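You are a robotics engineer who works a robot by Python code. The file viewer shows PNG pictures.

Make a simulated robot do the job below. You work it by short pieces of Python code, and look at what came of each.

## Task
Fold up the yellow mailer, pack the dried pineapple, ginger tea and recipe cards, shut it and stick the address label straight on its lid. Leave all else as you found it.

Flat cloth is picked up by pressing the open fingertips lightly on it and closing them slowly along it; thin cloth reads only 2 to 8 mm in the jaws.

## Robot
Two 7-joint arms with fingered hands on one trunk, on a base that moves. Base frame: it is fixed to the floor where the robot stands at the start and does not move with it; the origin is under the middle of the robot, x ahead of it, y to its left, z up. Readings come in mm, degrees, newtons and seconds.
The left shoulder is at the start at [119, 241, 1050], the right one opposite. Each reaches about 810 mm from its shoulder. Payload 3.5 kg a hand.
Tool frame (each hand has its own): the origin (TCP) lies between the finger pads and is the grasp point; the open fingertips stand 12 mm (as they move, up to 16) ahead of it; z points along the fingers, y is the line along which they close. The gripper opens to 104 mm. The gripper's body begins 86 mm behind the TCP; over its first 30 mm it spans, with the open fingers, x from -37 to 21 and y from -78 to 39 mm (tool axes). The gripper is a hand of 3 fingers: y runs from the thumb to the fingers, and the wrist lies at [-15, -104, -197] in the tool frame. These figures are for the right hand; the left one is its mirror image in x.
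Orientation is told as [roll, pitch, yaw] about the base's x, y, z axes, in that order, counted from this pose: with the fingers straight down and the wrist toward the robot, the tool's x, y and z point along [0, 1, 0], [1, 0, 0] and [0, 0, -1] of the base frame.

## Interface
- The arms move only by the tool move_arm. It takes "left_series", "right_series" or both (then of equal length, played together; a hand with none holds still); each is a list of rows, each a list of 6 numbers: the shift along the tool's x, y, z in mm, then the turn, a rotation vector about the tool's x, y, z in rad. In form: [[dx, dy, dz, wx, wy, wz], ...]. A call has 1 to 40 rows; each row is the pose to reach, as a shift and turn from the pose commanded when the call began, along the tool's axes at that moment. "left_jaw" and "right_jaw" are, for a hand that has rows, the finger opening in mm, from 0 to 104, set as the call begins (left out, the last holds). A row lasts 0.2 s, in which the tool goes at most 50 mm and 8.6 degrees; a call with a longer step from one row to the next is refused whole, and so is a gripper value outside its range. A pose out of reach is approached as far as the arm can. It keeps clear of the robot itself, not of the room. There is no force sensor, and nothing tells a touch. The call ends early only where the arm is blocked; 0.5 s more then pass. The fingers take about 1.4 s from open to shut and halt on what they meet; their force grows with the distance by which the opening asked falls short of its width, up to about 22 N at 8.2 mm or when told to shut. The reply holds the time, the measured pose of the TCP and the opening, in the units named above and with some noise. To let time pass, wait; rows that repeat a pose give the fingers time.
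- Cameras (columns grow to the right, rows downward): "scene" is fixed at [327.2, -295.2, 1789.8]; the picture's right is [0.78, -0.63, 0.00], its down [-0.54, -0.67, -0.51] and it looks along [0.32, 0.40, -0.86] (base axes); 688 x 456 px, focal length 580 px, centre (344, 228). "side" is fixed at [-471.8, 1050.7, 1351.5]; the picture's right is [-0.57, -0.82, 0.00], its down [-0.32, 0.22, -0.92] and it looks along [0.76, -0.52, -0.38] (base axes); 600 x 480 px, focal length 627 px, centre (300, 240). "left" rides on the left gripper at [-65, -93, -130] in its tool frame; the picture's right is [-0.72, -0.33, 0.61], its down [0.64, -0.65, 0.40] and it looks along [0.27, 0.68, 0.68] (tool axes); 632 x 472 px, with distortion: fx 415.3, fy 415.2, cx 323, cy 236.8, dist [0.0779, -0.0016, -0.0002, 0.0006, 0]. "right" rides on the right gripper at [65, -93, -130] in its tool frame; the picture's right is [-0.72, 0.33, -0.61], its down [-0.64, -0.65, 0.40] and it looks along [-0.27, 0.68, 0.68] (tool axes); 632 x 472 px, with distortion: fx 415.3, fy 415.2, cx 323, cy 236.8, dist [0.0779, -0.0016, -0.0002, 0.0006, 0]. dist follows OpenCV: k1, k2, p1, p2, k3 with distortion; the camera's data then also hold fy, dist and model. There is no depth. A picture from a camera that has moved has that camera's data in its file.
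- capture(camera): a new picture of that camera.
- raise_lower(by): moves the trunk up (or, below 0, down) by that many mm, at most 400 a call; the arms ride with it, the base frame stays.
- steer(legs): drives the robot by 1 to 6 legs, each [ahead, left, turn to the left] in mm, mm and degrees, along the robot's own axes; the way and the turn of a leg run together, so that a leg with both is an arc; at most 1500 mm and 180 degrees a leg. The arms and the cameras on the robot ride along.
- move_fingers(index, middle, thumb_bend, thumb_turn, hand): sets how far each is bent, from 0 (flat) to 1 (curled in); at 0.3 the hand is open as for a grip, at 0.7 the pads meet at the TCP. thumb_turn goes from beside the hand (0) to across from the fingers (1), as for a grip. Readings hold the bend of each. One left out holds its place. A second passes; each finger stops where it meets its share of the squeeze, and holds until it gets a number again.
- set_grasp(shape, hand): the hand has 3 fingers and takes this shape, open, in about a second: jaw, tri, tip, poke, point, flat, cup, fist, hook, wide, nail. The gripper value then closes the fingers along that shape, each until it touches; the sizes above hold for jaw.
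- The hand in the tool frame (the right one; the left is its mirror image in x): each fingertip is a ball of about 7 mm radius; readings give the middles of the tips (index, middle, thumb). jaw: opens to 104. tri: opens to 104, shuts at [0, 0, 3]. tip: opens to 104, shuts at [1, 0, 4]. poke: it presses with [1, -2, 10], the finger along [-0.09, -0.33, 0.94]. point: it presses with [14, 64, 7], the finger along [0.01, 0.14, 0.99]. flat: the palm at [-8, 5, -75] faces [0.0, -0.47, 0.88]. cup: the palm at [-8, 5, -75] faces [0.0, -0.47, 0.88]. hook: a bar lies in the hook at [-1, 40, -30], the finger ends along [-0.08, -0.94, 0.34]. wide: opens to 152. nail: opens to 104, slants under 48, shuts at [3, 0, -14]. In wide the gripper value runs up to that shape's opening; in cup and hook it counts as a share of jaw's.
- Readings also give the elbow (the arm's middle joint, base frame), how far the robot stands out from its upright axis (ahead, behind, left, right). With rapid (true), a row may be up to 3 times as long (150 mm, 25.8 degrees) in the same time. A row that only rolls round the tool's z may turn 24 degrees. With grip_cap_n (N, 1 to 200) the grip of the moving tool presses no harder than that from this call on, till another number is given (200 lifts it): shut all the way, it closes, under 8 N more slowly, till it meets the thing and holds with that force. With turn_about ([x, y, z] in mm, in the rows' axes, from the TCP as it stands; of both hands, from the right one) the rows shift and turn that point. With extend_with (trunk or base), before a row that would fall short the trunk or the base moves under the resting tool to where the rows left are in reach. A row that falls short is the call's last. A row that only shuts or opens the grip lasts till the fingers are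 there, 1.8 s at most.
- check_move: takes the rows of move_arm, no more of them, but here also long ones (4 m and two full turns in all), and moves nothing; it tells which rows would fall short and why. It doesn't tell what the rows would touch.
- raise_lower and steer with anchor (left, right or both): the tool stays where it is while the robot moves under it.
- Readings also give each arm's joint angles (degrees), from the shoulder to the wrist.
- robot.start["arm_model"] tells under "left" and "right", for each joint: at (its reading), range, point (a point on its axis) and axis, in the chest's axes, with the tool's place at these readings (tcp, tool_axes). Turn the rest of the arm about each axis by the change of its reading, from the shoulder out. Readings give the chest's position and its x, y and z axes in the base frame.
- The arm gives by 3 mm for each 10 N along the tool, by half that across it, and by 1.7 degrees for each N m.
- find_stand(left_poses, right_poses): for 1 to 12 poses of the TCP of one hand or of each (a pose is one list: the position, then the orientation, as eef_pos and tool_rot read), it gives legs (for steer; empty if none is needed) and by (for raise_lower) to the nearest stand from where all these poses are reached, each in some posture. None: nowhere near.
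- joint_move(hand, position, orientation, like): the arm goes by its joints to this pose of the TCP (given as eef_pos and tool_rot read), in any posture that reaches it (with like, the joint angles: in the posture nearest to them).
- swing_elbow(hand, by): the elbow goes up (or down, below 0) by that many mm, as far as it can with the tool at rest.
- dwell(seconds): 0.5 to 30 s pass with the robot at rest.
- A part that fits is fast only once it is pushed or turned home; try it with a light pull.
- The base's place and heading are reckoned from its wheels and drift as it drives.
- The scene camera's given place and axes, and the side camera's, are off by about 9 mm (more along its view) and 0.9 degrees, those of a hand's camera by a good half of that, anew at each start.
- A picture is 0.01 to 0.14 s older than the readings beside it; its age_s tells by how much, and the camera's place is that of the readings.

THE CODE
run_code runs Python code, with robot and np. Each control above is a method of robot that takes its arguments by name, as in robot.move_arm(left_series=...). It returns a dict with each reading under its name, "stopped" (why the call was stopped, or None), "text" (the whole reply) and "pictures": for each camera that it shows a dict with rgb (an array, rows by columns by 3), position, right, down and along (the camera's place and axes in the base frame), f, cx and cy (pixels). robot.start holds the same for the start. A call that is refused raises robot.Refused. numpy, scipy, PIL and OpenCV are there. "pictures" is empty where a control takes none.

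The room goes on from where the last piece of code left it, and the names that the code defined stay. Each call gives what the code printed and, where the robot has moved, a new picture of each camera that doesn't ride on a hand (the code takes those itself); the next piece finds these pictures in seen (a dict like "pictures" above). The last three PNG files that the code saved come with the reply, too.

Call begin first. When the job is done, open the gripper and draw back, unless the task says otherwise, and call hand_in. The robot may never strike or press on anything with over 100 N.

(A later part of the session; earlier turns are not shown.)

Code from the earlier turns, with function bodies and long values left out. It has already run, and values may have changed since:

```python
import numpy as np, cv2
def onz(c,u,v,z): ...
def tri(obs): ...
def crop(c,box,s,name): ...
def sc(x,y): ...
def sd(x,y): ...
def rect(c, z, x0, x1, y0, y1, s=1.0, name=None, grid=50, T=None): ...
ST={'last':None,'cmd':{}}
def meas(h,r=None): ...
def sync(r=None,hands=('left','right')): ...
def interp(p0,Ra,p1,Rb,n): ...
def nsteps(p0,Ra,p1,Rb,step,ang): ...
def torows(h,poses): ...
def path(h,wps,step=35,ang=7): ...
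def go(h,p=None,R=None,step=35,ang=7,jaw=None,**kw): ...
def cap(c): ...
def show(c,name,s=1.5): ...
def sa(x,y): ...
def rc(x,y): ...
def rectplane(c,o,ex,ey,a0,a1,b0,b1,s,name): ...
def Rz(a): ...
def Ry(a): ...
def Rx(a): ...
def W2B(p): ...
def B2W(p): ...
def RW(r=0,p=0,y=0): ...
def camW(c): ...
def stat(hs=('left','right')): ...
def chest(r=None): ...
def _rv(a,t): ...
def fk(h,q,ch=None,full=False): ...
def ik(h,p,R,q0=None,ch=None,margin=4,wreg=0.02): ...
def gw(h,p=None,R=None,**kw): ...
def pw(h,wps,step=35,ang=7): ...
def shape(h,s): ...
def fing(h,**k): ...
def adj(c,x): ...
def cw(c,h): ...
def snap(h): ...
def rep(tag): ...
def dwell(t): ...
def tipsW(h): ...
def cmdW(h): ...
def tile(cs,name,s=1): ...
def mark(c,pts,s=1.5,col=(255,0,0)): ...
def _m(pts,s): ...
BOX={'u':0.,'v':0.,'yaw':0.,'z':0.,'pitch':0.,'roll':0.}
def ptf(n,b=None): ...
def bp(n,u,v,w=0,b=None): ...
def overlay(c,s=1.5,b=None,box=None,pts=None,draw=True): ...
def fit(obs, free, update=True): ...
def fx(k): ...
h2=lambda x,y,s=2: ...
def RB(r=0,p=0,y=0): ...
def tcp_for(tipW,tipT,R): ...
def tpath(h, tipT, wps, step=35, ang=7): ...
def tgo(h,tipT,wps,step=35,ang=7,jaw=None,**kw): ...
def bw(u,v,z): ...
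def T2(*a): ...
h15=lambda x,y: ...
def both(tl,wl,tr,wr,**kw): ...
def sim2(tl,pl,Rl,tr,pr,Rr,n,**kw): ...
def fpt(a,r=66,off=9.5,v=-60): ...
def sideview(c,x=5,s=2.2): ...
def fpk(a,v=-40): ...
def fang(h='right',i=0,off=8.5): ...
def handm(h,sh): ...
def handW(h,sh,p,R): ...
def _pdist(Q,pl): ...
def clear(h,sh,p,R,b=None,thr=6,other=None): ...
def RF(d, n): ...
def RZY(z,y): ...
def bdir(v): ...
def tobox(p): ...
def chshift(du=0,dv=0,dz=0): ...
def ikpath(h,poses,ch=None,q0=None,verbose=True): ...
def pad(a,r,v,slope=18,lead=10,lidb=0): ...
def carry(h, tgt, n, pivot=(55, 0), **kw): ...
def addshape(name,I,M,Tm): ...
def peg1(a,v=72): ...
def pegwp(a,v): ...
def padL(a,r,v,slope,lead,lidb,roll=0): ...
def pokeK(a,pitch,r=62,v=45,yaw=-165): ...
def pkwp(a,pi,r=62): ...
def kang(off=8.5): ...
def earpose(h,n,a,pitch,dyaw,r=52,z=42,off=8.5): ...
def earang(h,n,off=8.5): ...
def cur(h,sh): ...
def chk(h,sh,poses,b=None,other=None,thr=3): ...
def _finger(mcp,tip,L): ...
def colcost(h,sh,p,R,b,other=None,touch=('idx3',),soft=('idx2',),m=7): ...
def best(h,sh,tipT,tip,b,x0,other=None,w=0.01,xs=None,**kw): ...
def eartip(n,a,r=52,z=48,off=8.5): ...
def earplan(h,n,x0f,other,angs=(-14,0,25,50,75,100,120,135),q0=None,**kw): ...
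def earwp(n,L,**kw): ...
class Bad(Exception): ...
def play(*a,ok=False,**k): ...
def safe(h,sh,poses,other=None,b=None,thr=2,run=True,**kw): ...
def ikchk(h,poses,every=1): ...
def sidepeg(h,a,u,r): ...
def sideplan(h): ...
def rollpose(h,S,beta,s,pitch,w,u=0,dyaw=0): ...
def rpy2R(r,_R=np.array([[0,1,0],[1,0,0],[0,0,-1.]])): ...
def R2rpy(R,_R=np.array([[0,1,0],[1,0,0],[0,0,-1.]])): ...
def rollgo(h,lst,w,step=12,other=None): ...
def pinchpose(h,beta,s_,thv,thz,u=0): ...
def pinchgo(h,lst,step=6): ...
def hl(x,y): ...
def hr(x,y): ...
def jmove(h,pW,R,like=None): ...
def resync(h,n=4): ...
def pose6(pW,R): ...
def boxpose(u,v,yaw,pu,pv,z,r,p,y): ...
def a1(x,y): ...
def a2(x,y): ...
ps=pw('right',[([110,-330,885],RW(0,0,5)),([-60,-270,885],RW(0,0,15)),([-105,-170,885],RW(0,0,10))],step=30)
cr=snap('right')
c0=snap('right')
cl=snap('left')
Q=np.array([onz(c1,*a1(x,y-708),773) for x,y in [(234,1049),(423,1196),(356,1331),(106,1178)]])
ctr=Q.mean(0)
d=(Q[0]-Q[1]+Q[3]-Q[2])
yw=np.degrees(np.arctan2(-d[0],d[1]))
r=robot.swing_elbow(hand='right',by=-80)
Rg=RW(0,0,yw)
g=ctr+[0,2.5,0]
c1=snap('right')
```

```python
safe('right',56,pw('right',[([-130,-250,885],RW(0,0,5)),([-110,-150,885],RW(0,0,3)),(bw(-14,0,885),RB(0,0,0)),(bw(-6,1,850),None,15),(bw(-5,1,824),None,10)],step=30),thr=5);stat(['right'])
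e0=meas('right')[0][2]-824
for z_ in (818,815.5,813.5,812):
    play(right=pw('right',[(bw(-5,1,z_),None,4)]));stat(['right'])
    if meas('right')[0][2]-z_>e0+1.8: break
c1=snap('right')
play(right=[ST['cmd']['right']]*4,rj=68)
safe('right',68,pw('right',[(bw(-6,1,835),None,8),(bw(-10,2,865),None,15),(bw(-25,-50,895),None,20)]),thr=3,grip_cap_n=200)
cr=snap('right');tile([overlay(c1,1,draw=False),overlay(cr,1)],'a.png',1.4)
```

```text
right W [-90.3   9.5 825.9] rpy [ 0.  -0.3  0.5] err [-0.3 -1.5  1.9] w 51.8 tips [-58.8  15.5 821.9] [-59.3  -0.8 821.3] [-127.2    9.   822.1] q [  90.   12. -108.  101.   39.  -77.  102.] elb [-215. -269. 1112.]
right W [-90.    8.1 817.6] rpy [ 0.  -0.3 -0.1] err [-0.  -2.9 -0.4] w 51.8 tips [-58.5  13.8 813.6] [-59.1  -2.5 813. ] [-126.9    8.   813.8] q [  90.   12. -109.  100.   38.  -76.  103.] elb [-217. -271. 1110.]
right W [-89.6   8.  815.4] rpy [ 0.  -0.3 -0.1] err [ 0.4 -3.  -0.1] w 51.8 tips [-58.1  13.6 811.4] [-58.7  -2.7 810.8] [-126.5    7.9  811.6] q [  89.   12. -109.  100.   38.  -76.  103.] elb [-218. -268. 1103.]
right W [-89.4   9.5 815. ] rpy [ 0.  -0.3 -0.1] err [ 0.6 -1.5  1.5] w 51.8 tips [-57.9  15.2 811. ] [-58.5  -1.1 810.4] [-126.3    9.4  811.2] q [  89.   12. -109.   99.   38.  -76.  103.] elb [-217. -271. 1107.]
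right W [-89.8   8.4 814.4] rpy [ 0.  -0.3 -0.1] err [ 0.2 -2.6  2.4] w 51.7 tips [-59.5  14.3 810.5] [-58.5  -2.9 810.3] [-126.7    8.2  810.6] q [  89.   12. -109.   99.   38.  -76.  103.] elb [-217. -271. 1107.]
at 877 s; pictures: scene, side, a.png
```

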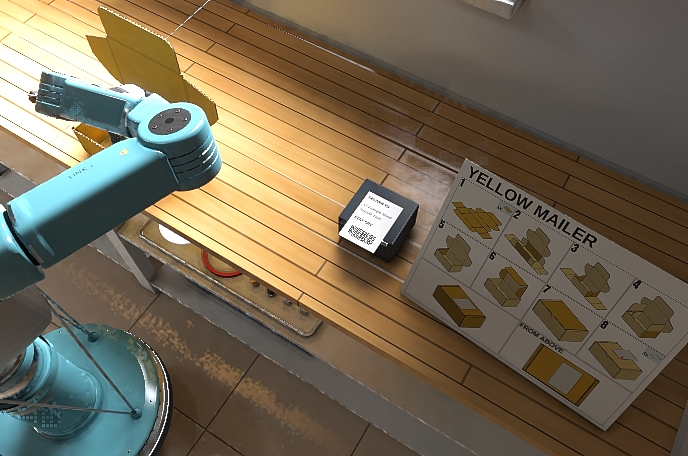

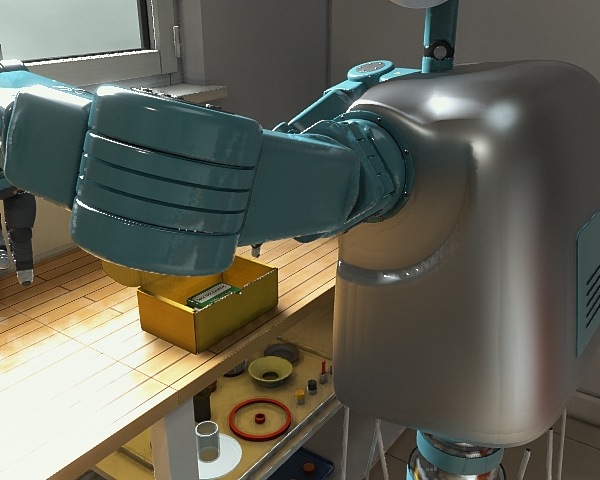

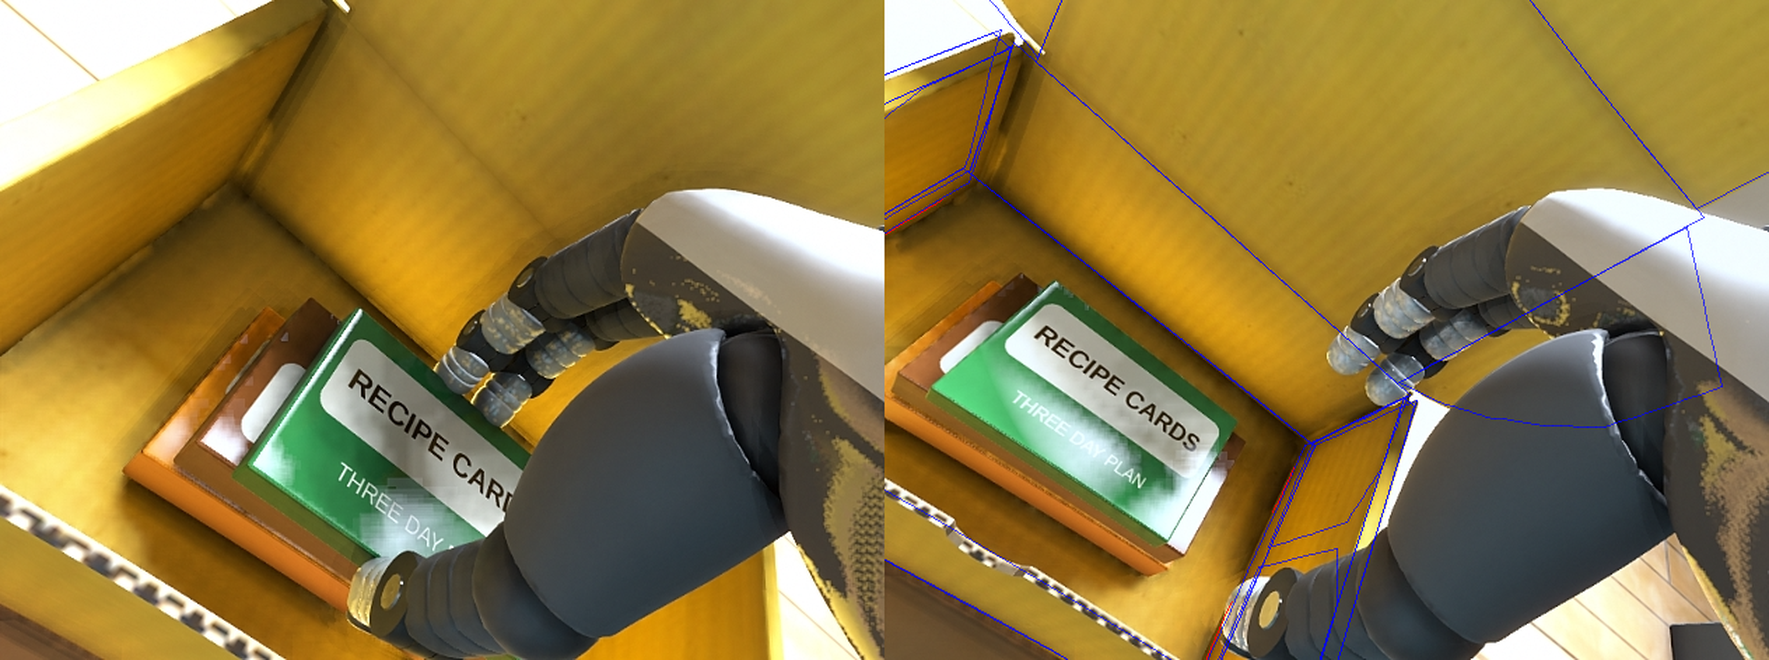

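```python
def flappose(h,D,w=None,r=50,hh=58,gap=2,tilt=12,b0=None):
    sv=1 if h=='left' else -1;n='DL' if sv>0 else 'DR'
    b=dict(b0 or BOX);b[n]=D
    th=bp(n,152+hh,sv*(99+r),-8.5,b);thb=tobox(th)
    back=tobox(bp('Ld',152+hh,0,-(8.5+gap),b))[0]
    if w is None: w=max(0,(back-thb[0]-7)*104/110)
    t=np.radians(tilt);R=RZY(bdir([0,-sv*np.cos(t),-np.sin(t)]),bdir([1,0,0]))
    return b,tcp_for(th,(0,-4-55*w/104,2),R),R,w
hold=(30,W2B(bw(-10,-8,821.5)),RB(0,0,75))
q=np.array([30,35,-10,80,100,-60,-60.])
for D,w in [(-15,70),(0,70),(30,70),(60,70),(85,66),(100,None),(115,None),(130,None),(142,None)]:
    b,p,R,w=flappose('left',D,w)
    q,e=ik('left',p,R,q)
    print(D,round(w),tobox(B2W(p)).round(),clear('left',w,p,R,b,5,hold),'R',clear('right',*hold,b,8),q.round(),round(e))
print(R2rpy(R))
```

```text
-15 70 [138. 147. 138.] {'DL': ('th2', -10)} R {} [ 43.  22. -16.  62. 104. -50.   2.] 0
0 70 [125. 151. 139.] {'DL': ('th2', -5)} R {} [ 40.  24. -16.  66. 104. -50.   4.] 0
30 70 [ 99. 149. 140.] {'DL': ('th3', 0)} R {} [ 34.  27. -16.  76. 103. -47.   9.] 0
60 70 [ 77. 133. 141.] {'DL': ('th3', -1)} R {} [ 30.  28. -17.  83. 100. -44.  13.] 0
85 66 [ 65. 114. 142.] {'DL': ('th3', -1)} R {} [ 28.  27. -18.  88.  97. -41.  16.] 0
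100 51 [ 56. 101. 142.] {'Ld': ('idx3', 2), 'DL': ('th3', 0)} R {} [ 26.  27. -19.  91.  94. -39.  19.] 0
115 49 [ 57.  88. 142.] {'Ld': ('idx3', 2), 'DL': ('th3', -1)} R {} [ 27.  26. -21.  91.  92. -38.  21.] 0
130 45 [ 59.  75. 142.] {'Ld': ('idx3', 2), 'DL': ('th3', -1)} R {} [ 28.  25. -22.  91.  90. -37.  22.] 0
142 39 [ 62.  67. 141.] {'Ld': ('idx3', 2), 'DL': ('th3', -1)} R {} [ 28.  24. -23.  90.  89. -36.  23.] 0
[-78.    0.   18.4]
at 877 s; pictures: none, as the robot has not moved
```

```python
b,p,Rf,w=flappose('left',-15,70)
pre=bw(120,340,930)
qn=np.array(ST['last']['left_joint angles']);q,e=ik('left',W2B(pre),Rf,np.array([43,35,-16,70,104,-50,0.]));print(q.round(),e)
print([tuple(B2W(fk('left',qn+(q-qn)*t)[0]).round().astype(int).tolist()) for t in np.linspace(0,1,7)])
play(left=[ST['cmd']['left']]*2,lj=70)
jmove('left',pre,Rf,q)
safe('right',68,pw('right',[(bw(-20,-30,900),RB(0,0,40)),(bw(-10,-8,880),RB(0,0,75))]),rj=30,thr=5)
safe('right',30,pw('right',[(bw(-10,-8,832),None,15)]));stat(['right']);e0=meas('right')[0][2]-832
play(right=pw('right',[(bw(-10,-8,821.5-e0),None,5)]));hold=cur('right',30)
stat()
cl=snap('left');cr=snap('right');tile([overlay(cl,1),overlay(cr,1)],'a.png',1.4)
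```

```text
[ 55.  36. -10.  34. 114. -76. -12.] 0.03486124806870618
[(-213, 430, 1059), (-145, 444, 1081), (-88, 453, 1090), (-39, 455, 1080), (-1, 443, 1047), (25, 410, 994), (35, 350, 930)]
jmove None
left W [ 36.8 348.3 928.4] rpy [-78.1   0.1  -0. ] err [ 1.8 -1.7 -1.6] w 71.2 tips [ 79.2 343.5 933.7] [ 78.4 347.3 916.8] [ -5.9 345.4 927.2] q [ 55.  37. -14.  33. 118. -75. -13.] elb [-311.  422. 1015.]
right W [-96.4   0.8 833.2] rpy [ 0.3  0.  75.1] err [-1.4 -1.2  1.2] w 29.0 tips [-96.6  23.4 829.3] [-79.5  19.8 829.3] [-102.7  -21.5  830. ] q [  97.   24. -113.   92.   94.  -30.  -11.] elb [-224. -333. 1141.]
left W [ 34.2 350.5 930.2] rpy [-77.9   0.1   0. ] err [-0.8  0.5  0.2] w 71.2 tips [ 76.6 345.7 935.4] [ 75.9 349.5 918.6] [ -8.5 347.6 928.9] q [ 55.  37. -14.  34. 118. -74. -12.] elb [-312.  425. 1018.]
right W [-96.5   0.5 823.1] rpy [ 0.1 -0.1 75. ] err [-1.5 -1.5  2.8] w 29.1 tips [-96.8  21.8 819.3] [-79.7  19.5 819.3] [-102.9  -21.7  819.9] q [  95.   24. -113.   91.   94.  -29.  -12.] elb [-226. -332. 1135.]
at 886 s; pictures: scene, side, a.png
```

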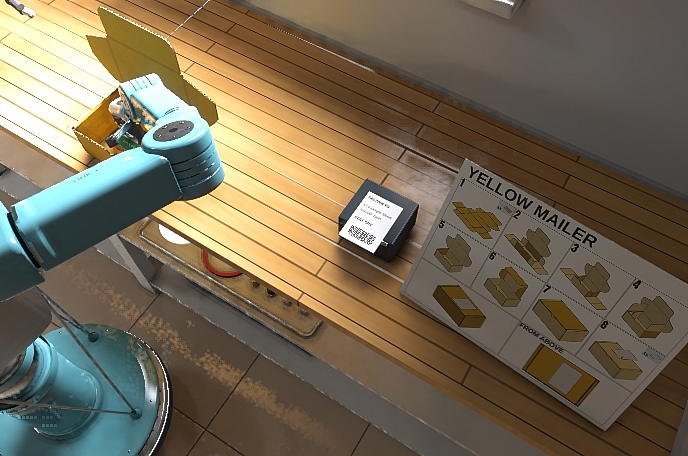

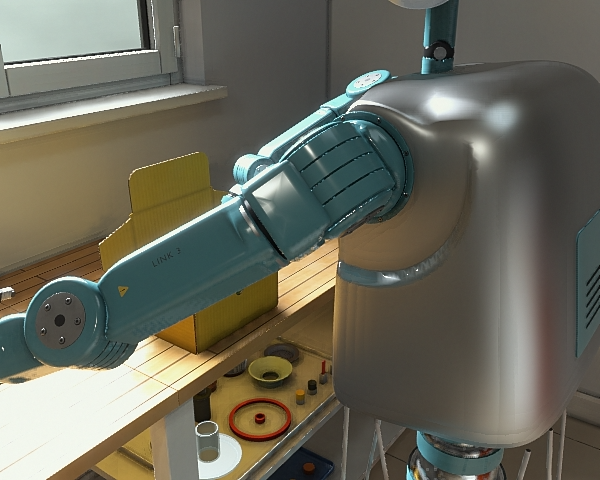

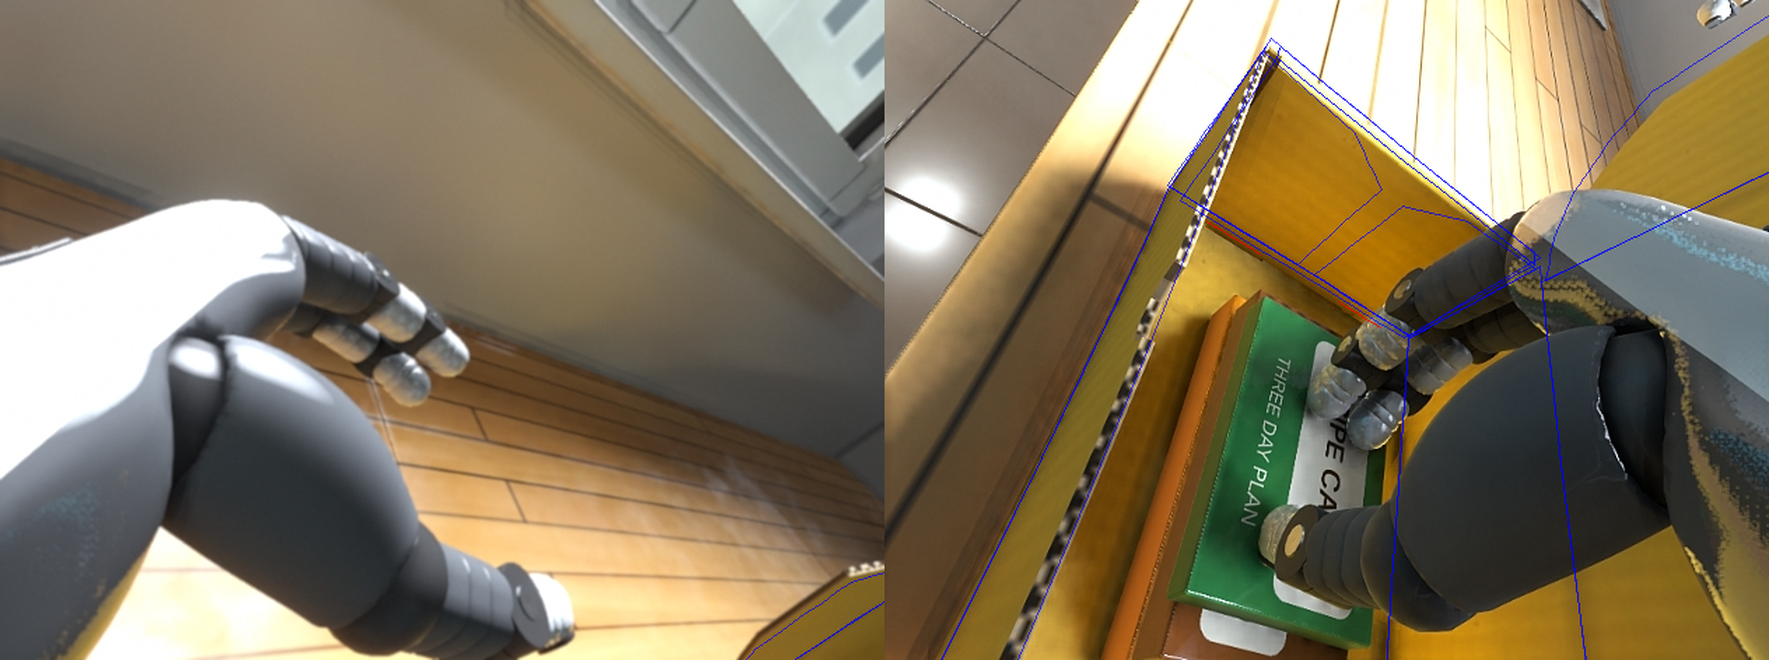

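```python
gw('right',cmdW('right')-[0,0,2]);hold=cur('right',30)
b,p,R,w=flappose('left',-20,70)
safe('left',70,path('left',[(p+W2B([0,70,10])-W2B([0,0,0]),R,30),(p,R,15)]),hold,thr=4)
ps=path('left',[(flappose('left',D,70)[1],R,8) for D in (0,15,30,45)]);assert ikchk('left',ps)==0;play(left=ps)
c1=snap('right');s1=fx('scene')
ps=path('left',[(flappose('left',D,70)[1],R,8) for D in (60,72,85)]);assert ikchk('left',ps)==0;play(left=ps)
b=flappose('left',85,70)[0];stat()
cl=snap('left');cr=snap('right');cs=fx('scene');tile([overlay(cl,1,b),overlay(cr,1,b),c1],'a.png',1.4);tile([overlay(s1,3,flappose('left',45,70)[0],box=(0,0,300,230)),overlay(cs,3,b,box=(0,0,300,230))],'b.png')
```

```text
left W [-17.3 124.7 903.5] rpy [-78.    0.   -0.1] err [ 0.3  0.9 -0.1] w 73.7 tips [ 25.1 119.8 908.8] [ 24.4 123.6 891.9] [-62.5 121.4 905.5] q [ 29.  30. -22.  87. 101. -38.  15.] elb [-395.  387.  927.]
right W [-94.9   1.7 823.8] rpy [ 0.2 -0.1 75. ] err [ 0.1 -0.3  5.5] w 27.1 tips [-95.7  21.7 820.8] [-79.5  17.1 820.4] [-99.5 -11.9 823.2] q [  95.   24. -112.   91.   94.  -29.  -12.] elb [-224. -330. 1133.]
at 894 s; pictures: scene, side, a.png, b.png
```

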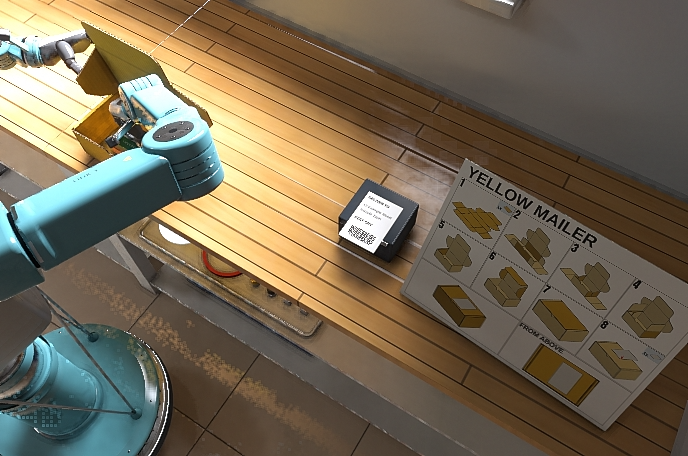

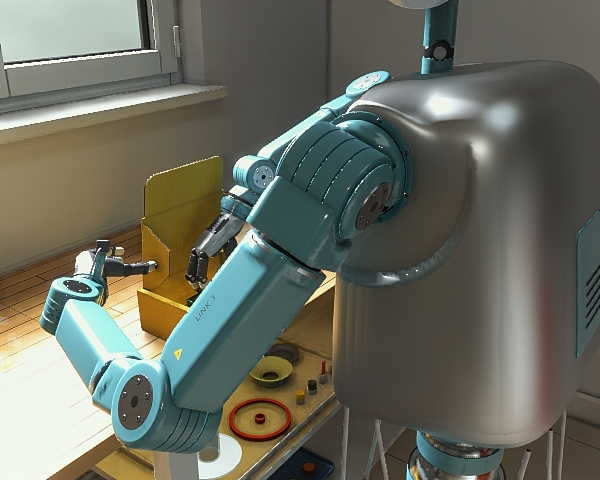

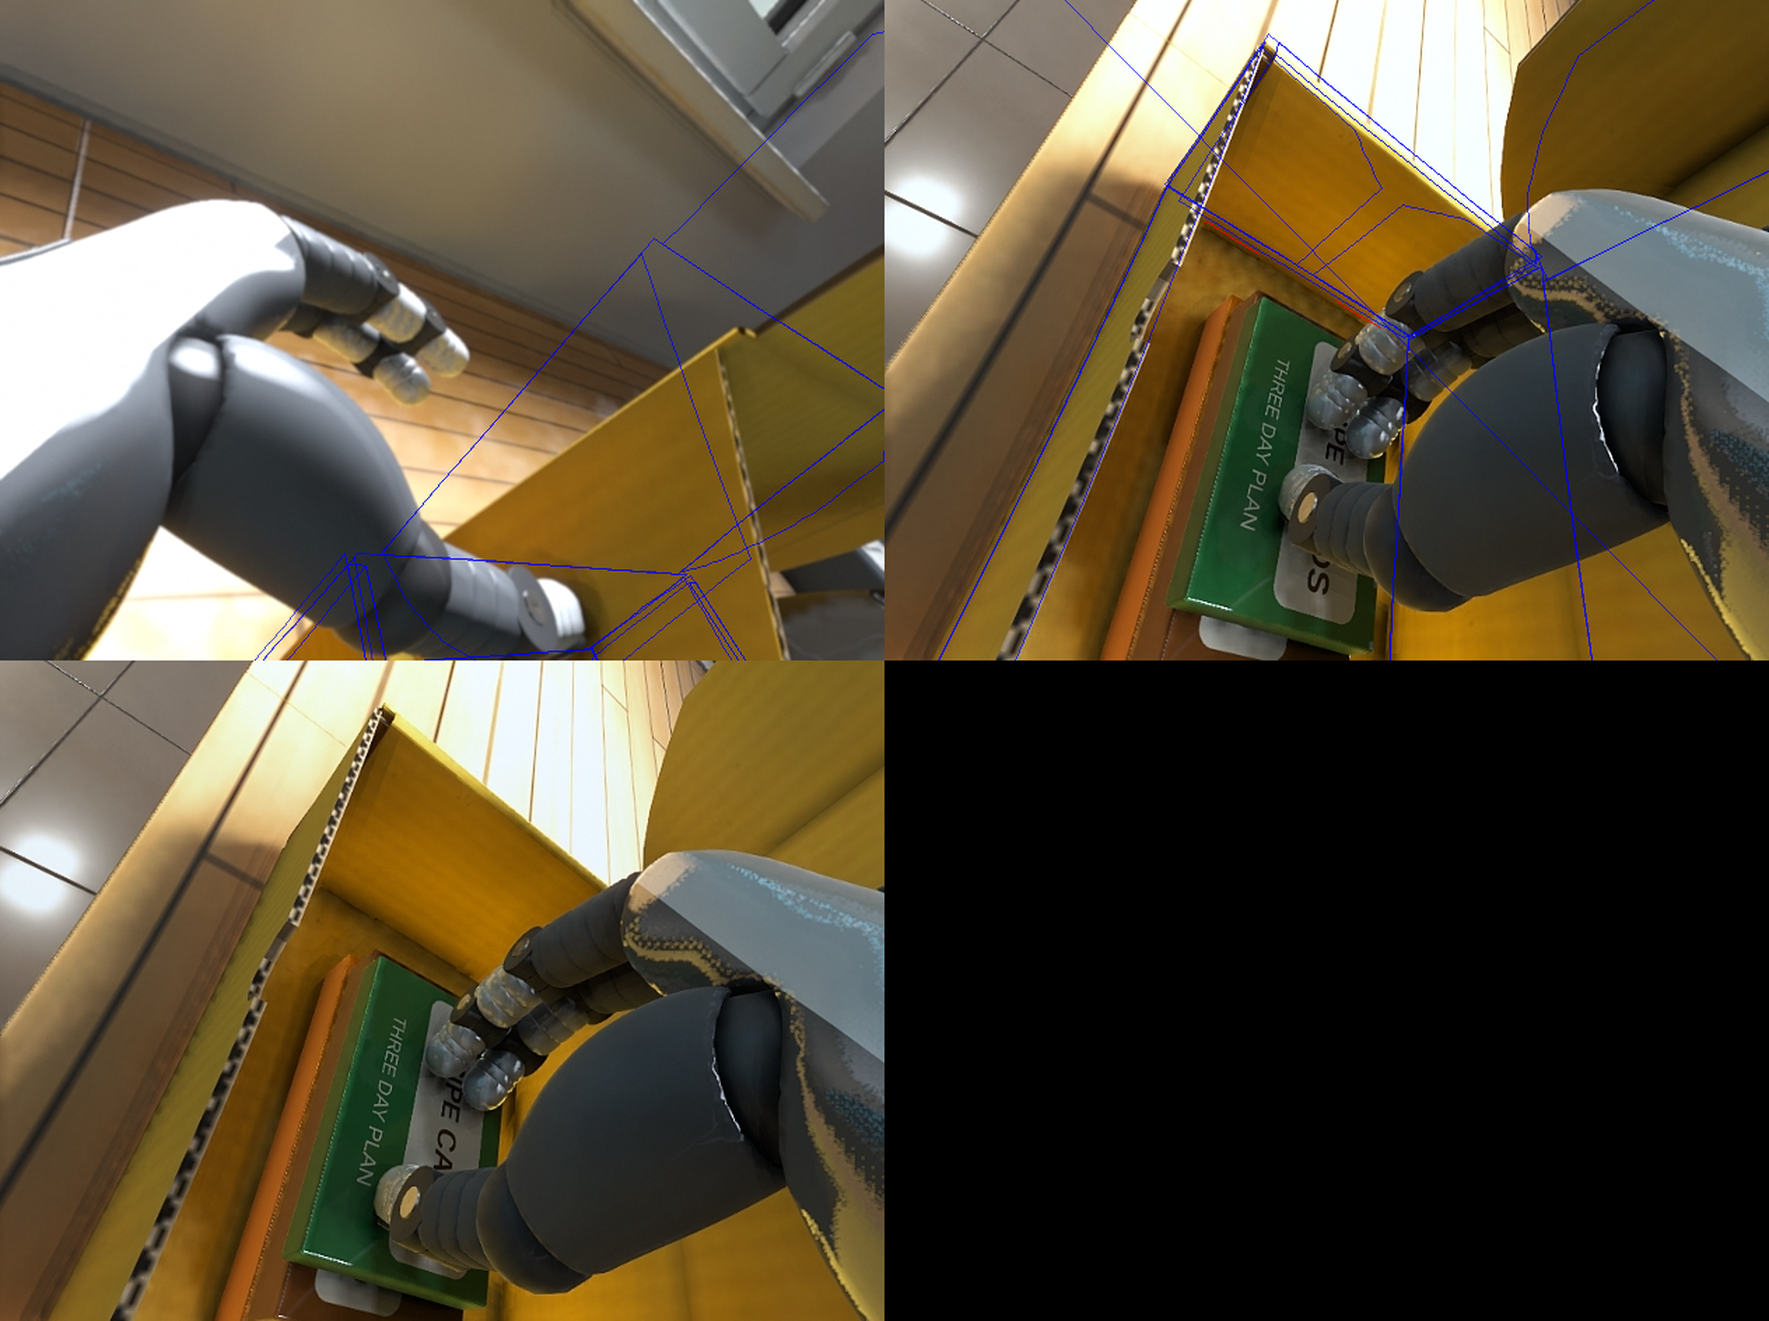

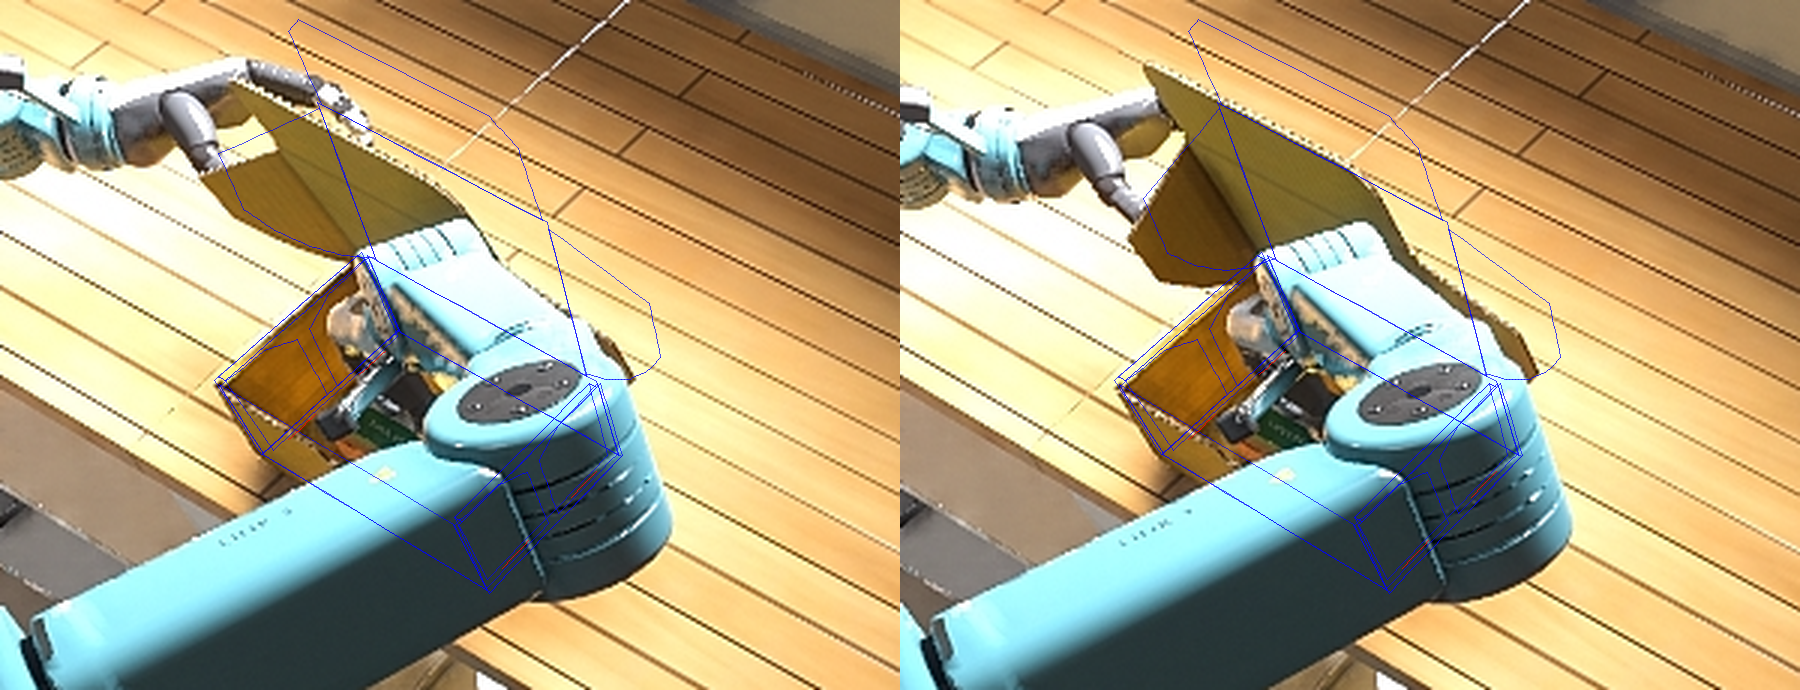

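```python
def flapgo(h,lst,**k):
    for D,w in lst:
        b,p,R,w=flappose(h,D,w,**k);ps=path(h,[(p,R,6)]);assert ikchk(h,ps)==0
        play(**{h:ps,h[0]+'j':float(w)})
        print(D,round(w),ST['last'][h+'_grip_width'],[tobox(x).round() for x in tipsW(h)])
    return b
b=flapgo('left',[(95,64),(105,56),(115,None)],r=52)
c1=snap('left');s1=fx('scene');b1=b
b=flapgo('left',[(126,None),(136,None)],r=50)
stat()
cl=snap('left');cr=snap('right');cs=fx('scene');tile([overlay(cl,1,b),overlay(cr,1,b),overlay(c1,1,b1)],'a.png',1.4);tile([overlay(s1,3,b1,box=(0,0,300,230)),overlay(cs,3,b,box=(0,0,300,230))],'b.png')
```

```text
95 64 66.3 [array([ 99., 100., 146.]), array([ 99., 103., 130.]), array([ 16., 102., 140.])]
105 56 48.0 [array([ 85.,  90., 148.]), array([ 87.,  94., 131.]), array([ 26.,  92., 143.])]
115 51 49.7 [array([ 86.,  81., 146.]), array([ 88.,  85., 129.]), array([ 21.,  83., 140.])]
126 46 42.4 [array([ 88.,  74., 148.]), array([ 89.,  77., 131.]), array([ 32.,  75., 142.])]
136 42 41.8 [array([ 88.,  67., 146.]), array([ 87.,  71., 130.]), array([ 33.,  69., 142.])]
left W [-23.5  81.5 903.1] rpy [-78.   0.   0.] err [ 0.7  0.6 -0.1] w 41.8 tips [  2.6  77.  907.9] [  2.4  81.2 891.5] [-52.2  79.4 903.9] q [ 30.  28. -27.  90.  93. -33.  22.] elb [-392.  375.  920.]
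right W [-95.1   1.9 824. ] rpy [-0.  -0.3 75. ] err [-0.1 -0.1  5.7] w 30.6 tips [-94.1  24.9 820. ] [-78.2  20.2 820.1] [-101.1  -20.8  821. ] q [  95.   24. -112.   91.   93.  -29.  -12.] elb [-226. -330. 1133.]
at 900 s; pictures: scene, side, a.png, b.png
```

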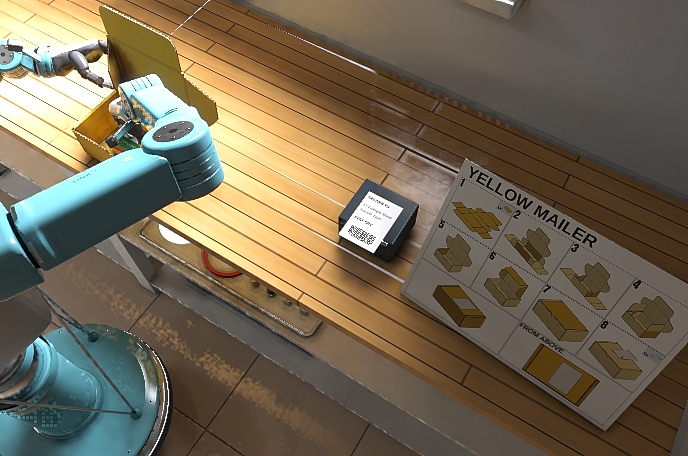

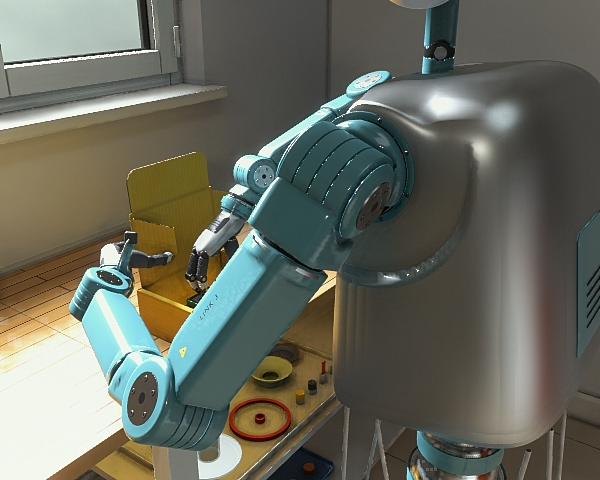

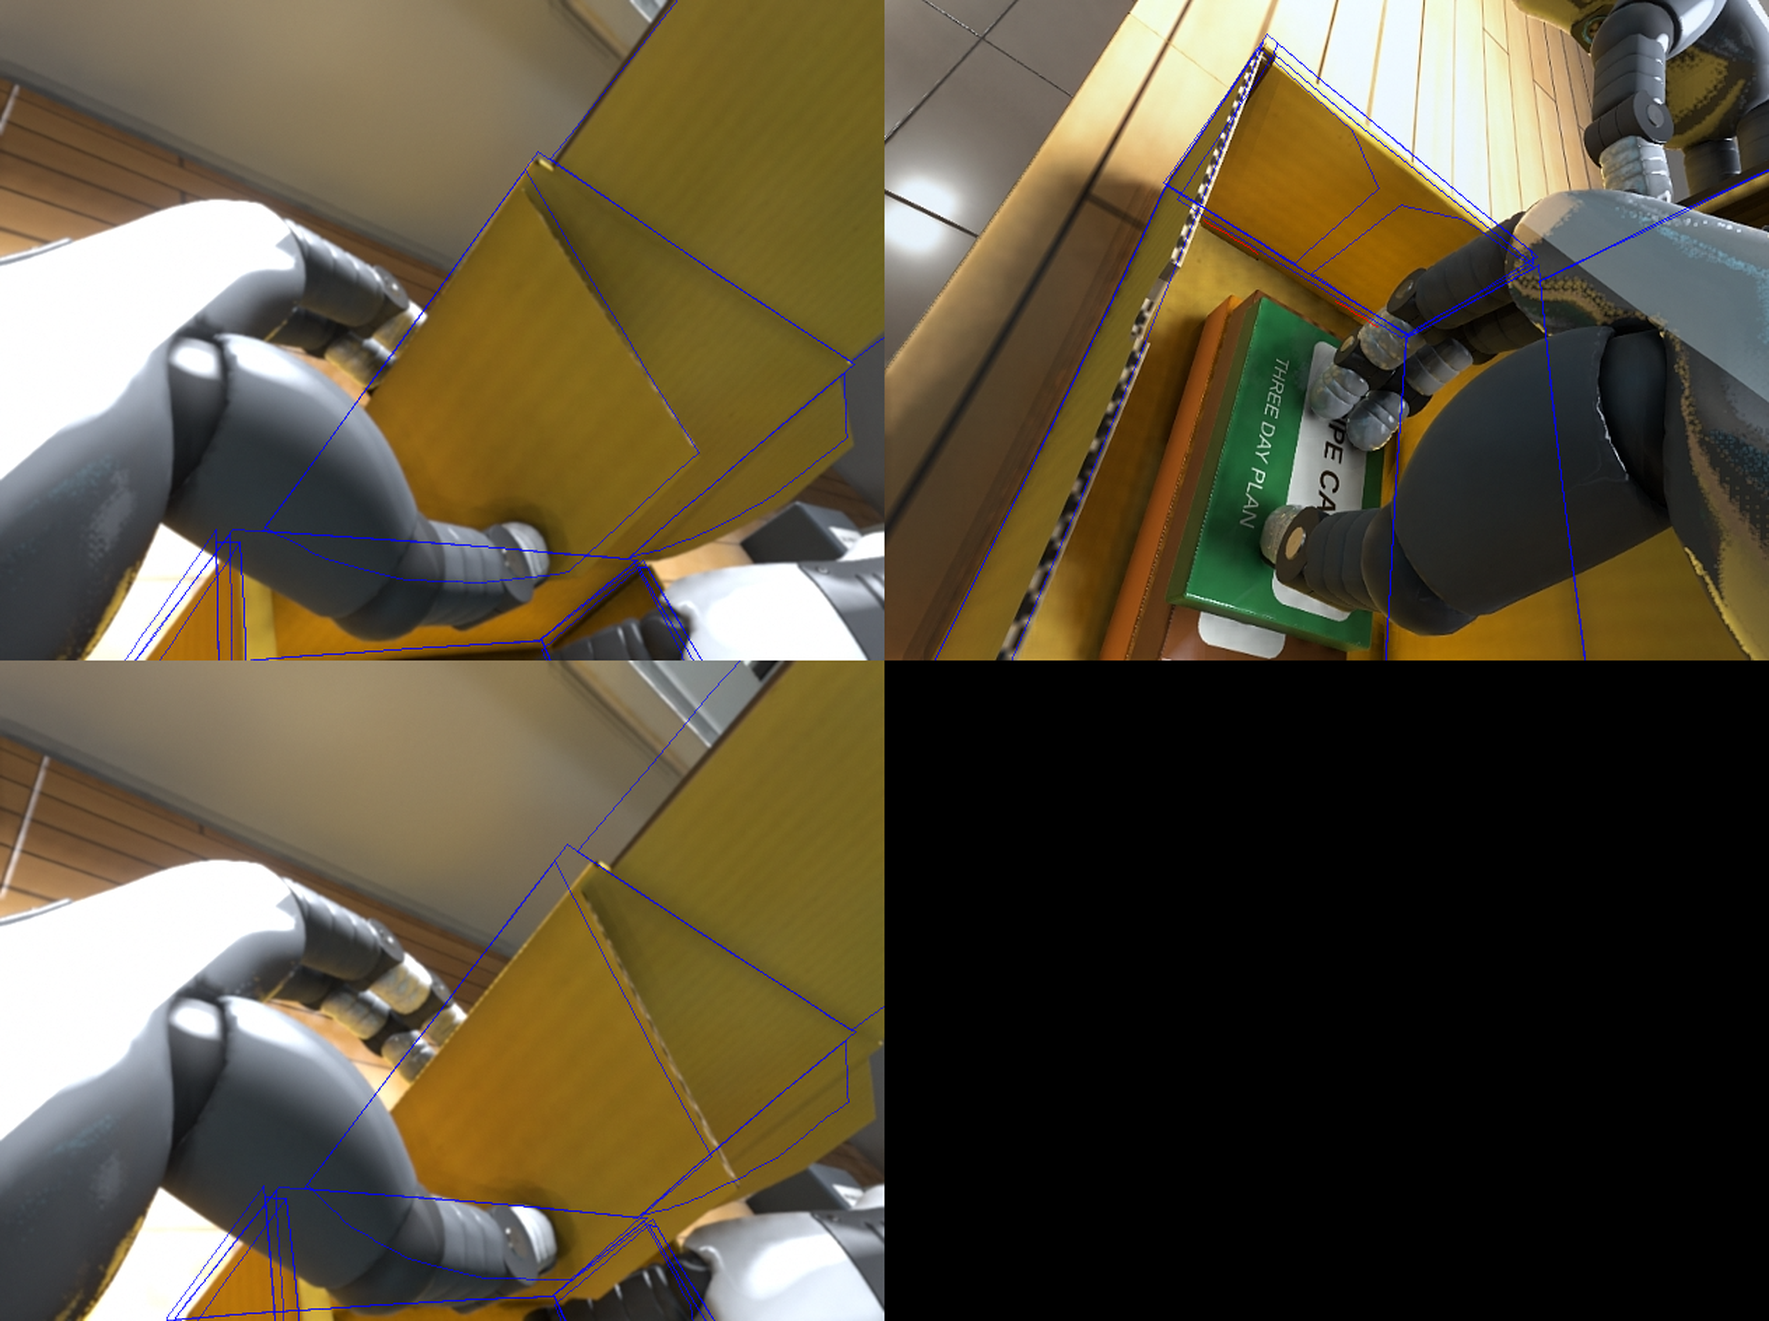

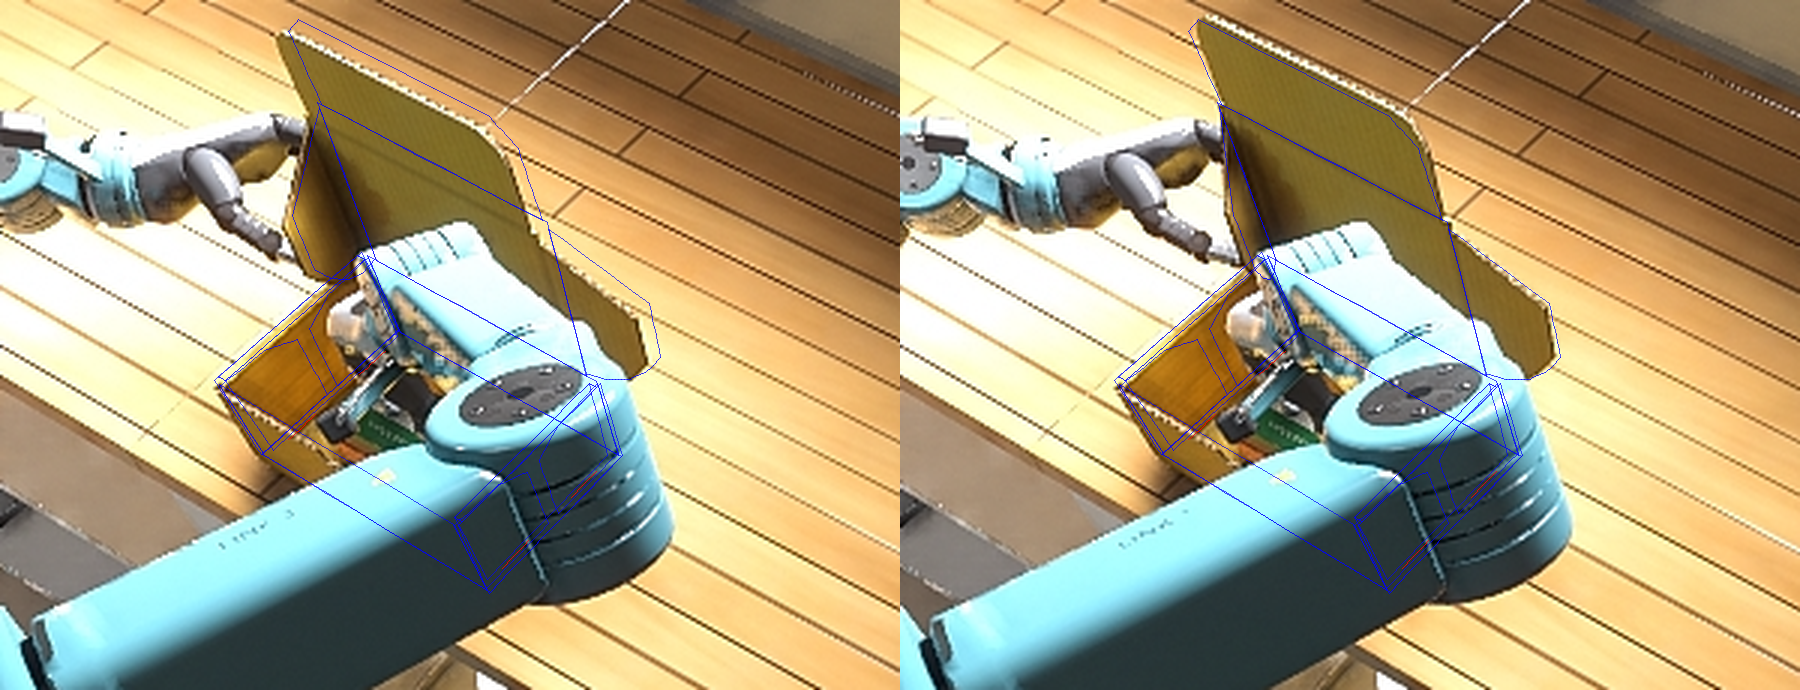

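```python
b=flapgo('left',[(115,54),(95,62),(78,66)],r=52)
play(left=pw('left',[(cmdW('left')+[0,25,0],None,10)]));dwell(1)
cl=snap('left');cr=snap('right');cs=fx('scene');b=dict(BOX);b['DL']=90
tile([overlay(cl,1,b),overlay(cr,1,b)],'a.png',1.4);overlay(cs,4,b,box=(0,0,300,230)).save('b.png')
```

```text
115 54 56.4 [array([ 90.,  82., 147.]), array([ 91.,  86., 130.]), array([ 18.,  85., 141.])]
95 62 61.8 [array([ 96., 100., 148.]), array([ 96., 104., 131.]), array([ 20., 103., 142.])]
78 66 65.6 [array([107., 114., 146.]), array([106., 118., 130.]), array([ 25., 116., 141.])]
at 906 s; pictures: scene, side, a.png, b.png
```

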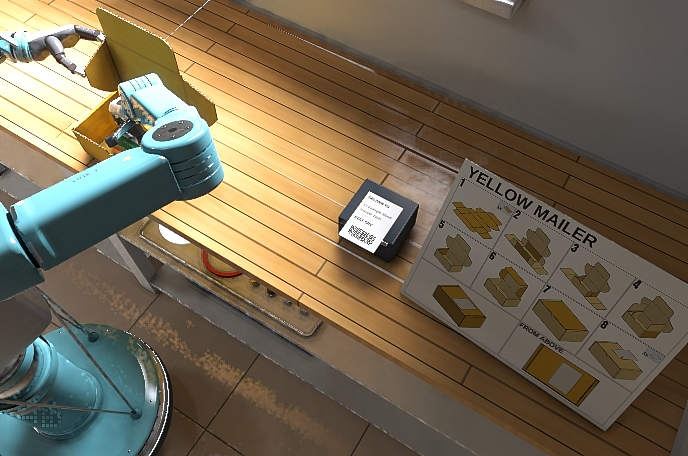

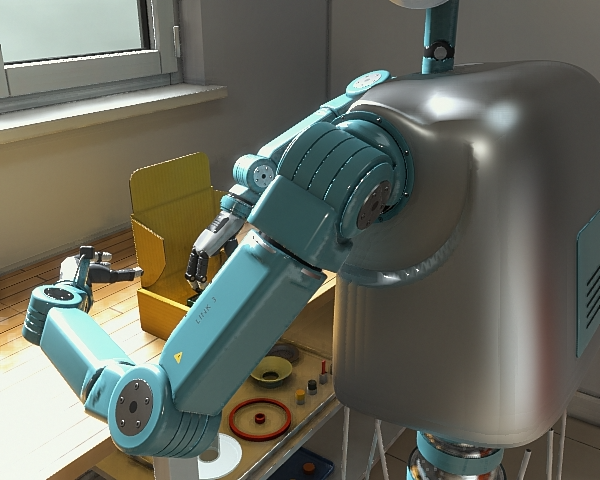

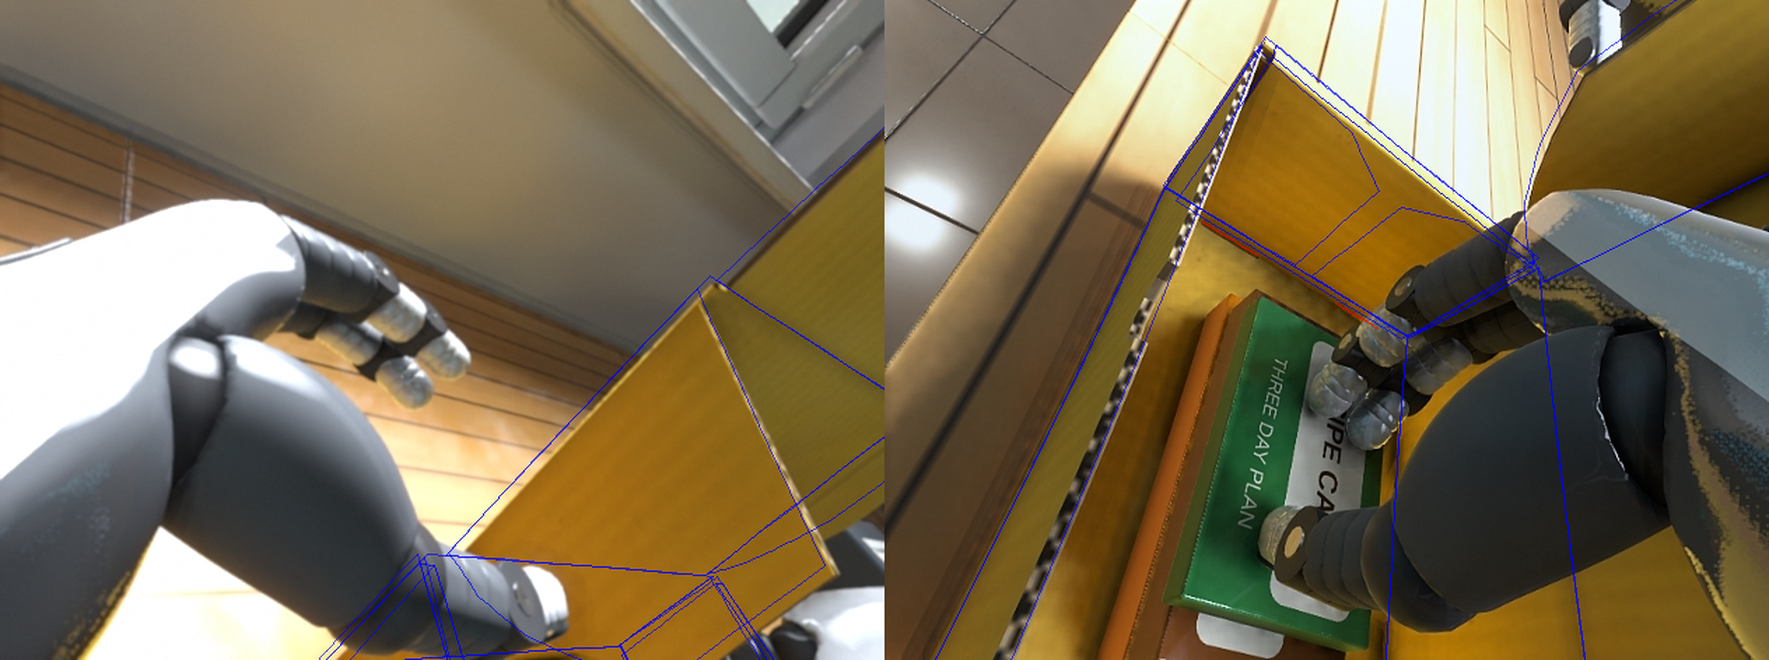

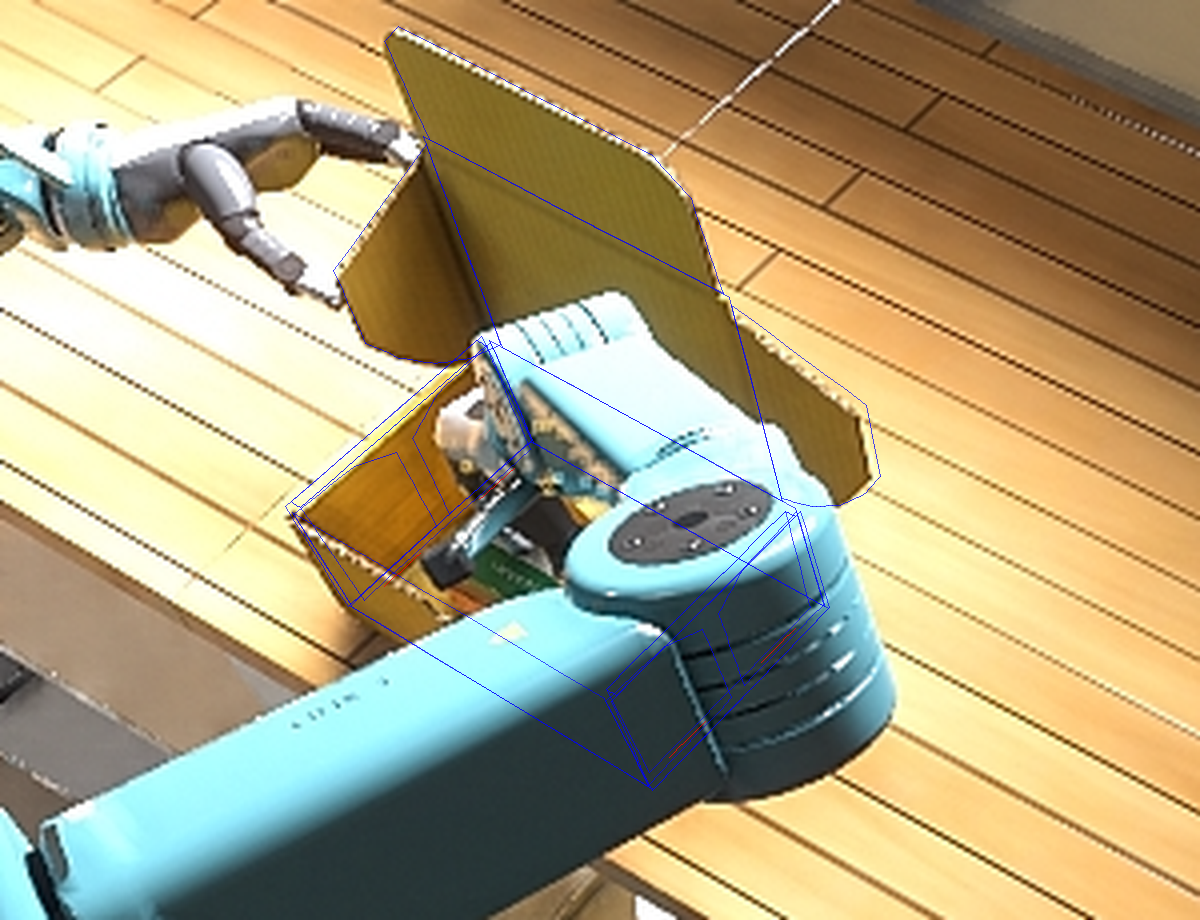

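```python
BOX.update(DL=90,Ld=-1)
bt=dict(BOX);bt['Ld']=18
for y_,p_ in((-75,0),(-50,0),(-35,0),(-35,-8)):
    print(y_,p_,clear('left',30,W2B(bw(-12,5,822)),RB(0,p_,y_),bt,20),clear('left',30,W2B(bw(-12,5,822)),RB(0,p_,y_),flappose('right',136)[0],20))
safe('right',30,pw('right',[(bw(-10,-8,835),None,6),(bw(-15,-15,890),None,20),(bw(-40,-150,910),RB(0,0,70),25),(bw(-30,-290,930),None,30)]),thr=6)
b,p,Rf,w=flappose('right',-15,70);pre=bw(110,-300,935)
qn=np.array(ST['last']['right_joint angles']);q,e=ik('right',W2B(pre),Rf,np.array([50,35,-16,50,110,-70,-10.]));print(qn,q.round(),e)
print([tuple(B2W(fk('right',qn+(q-qn)*t)[0]).round().astype(int).tolist()) for t in np.linspace(0,1,7)])
ps=pw('right',[(pre,Rf)]);chk('right',70,ps,thr=10);print(ikchk('right',ps))
```

```text
-75 0 {'Ld': ('wrist', 11), 'T': ('wrist', -6), 'DL': ('wrist', 5)} {'DL': ('wrist', 3), 'DR': ('mid1', 19)}
-50 0 {} {}
-35 0 {} {}
-35 -8 {} {}
[ 105.7   70.3 -106.   103.1  117.8  -52.3  -49.4] [ 43.  37. -11.  55. 115. -65.  -2.] 0.005137045188098624
[(-113, -281, 931), (-70, -258, 956), (-34, -235, 978), (-6, -222, 993), (15, -227, 995), (27, -250, 977), (25, -290, 935)]
0
at 910 s; pictures: scene, side
```

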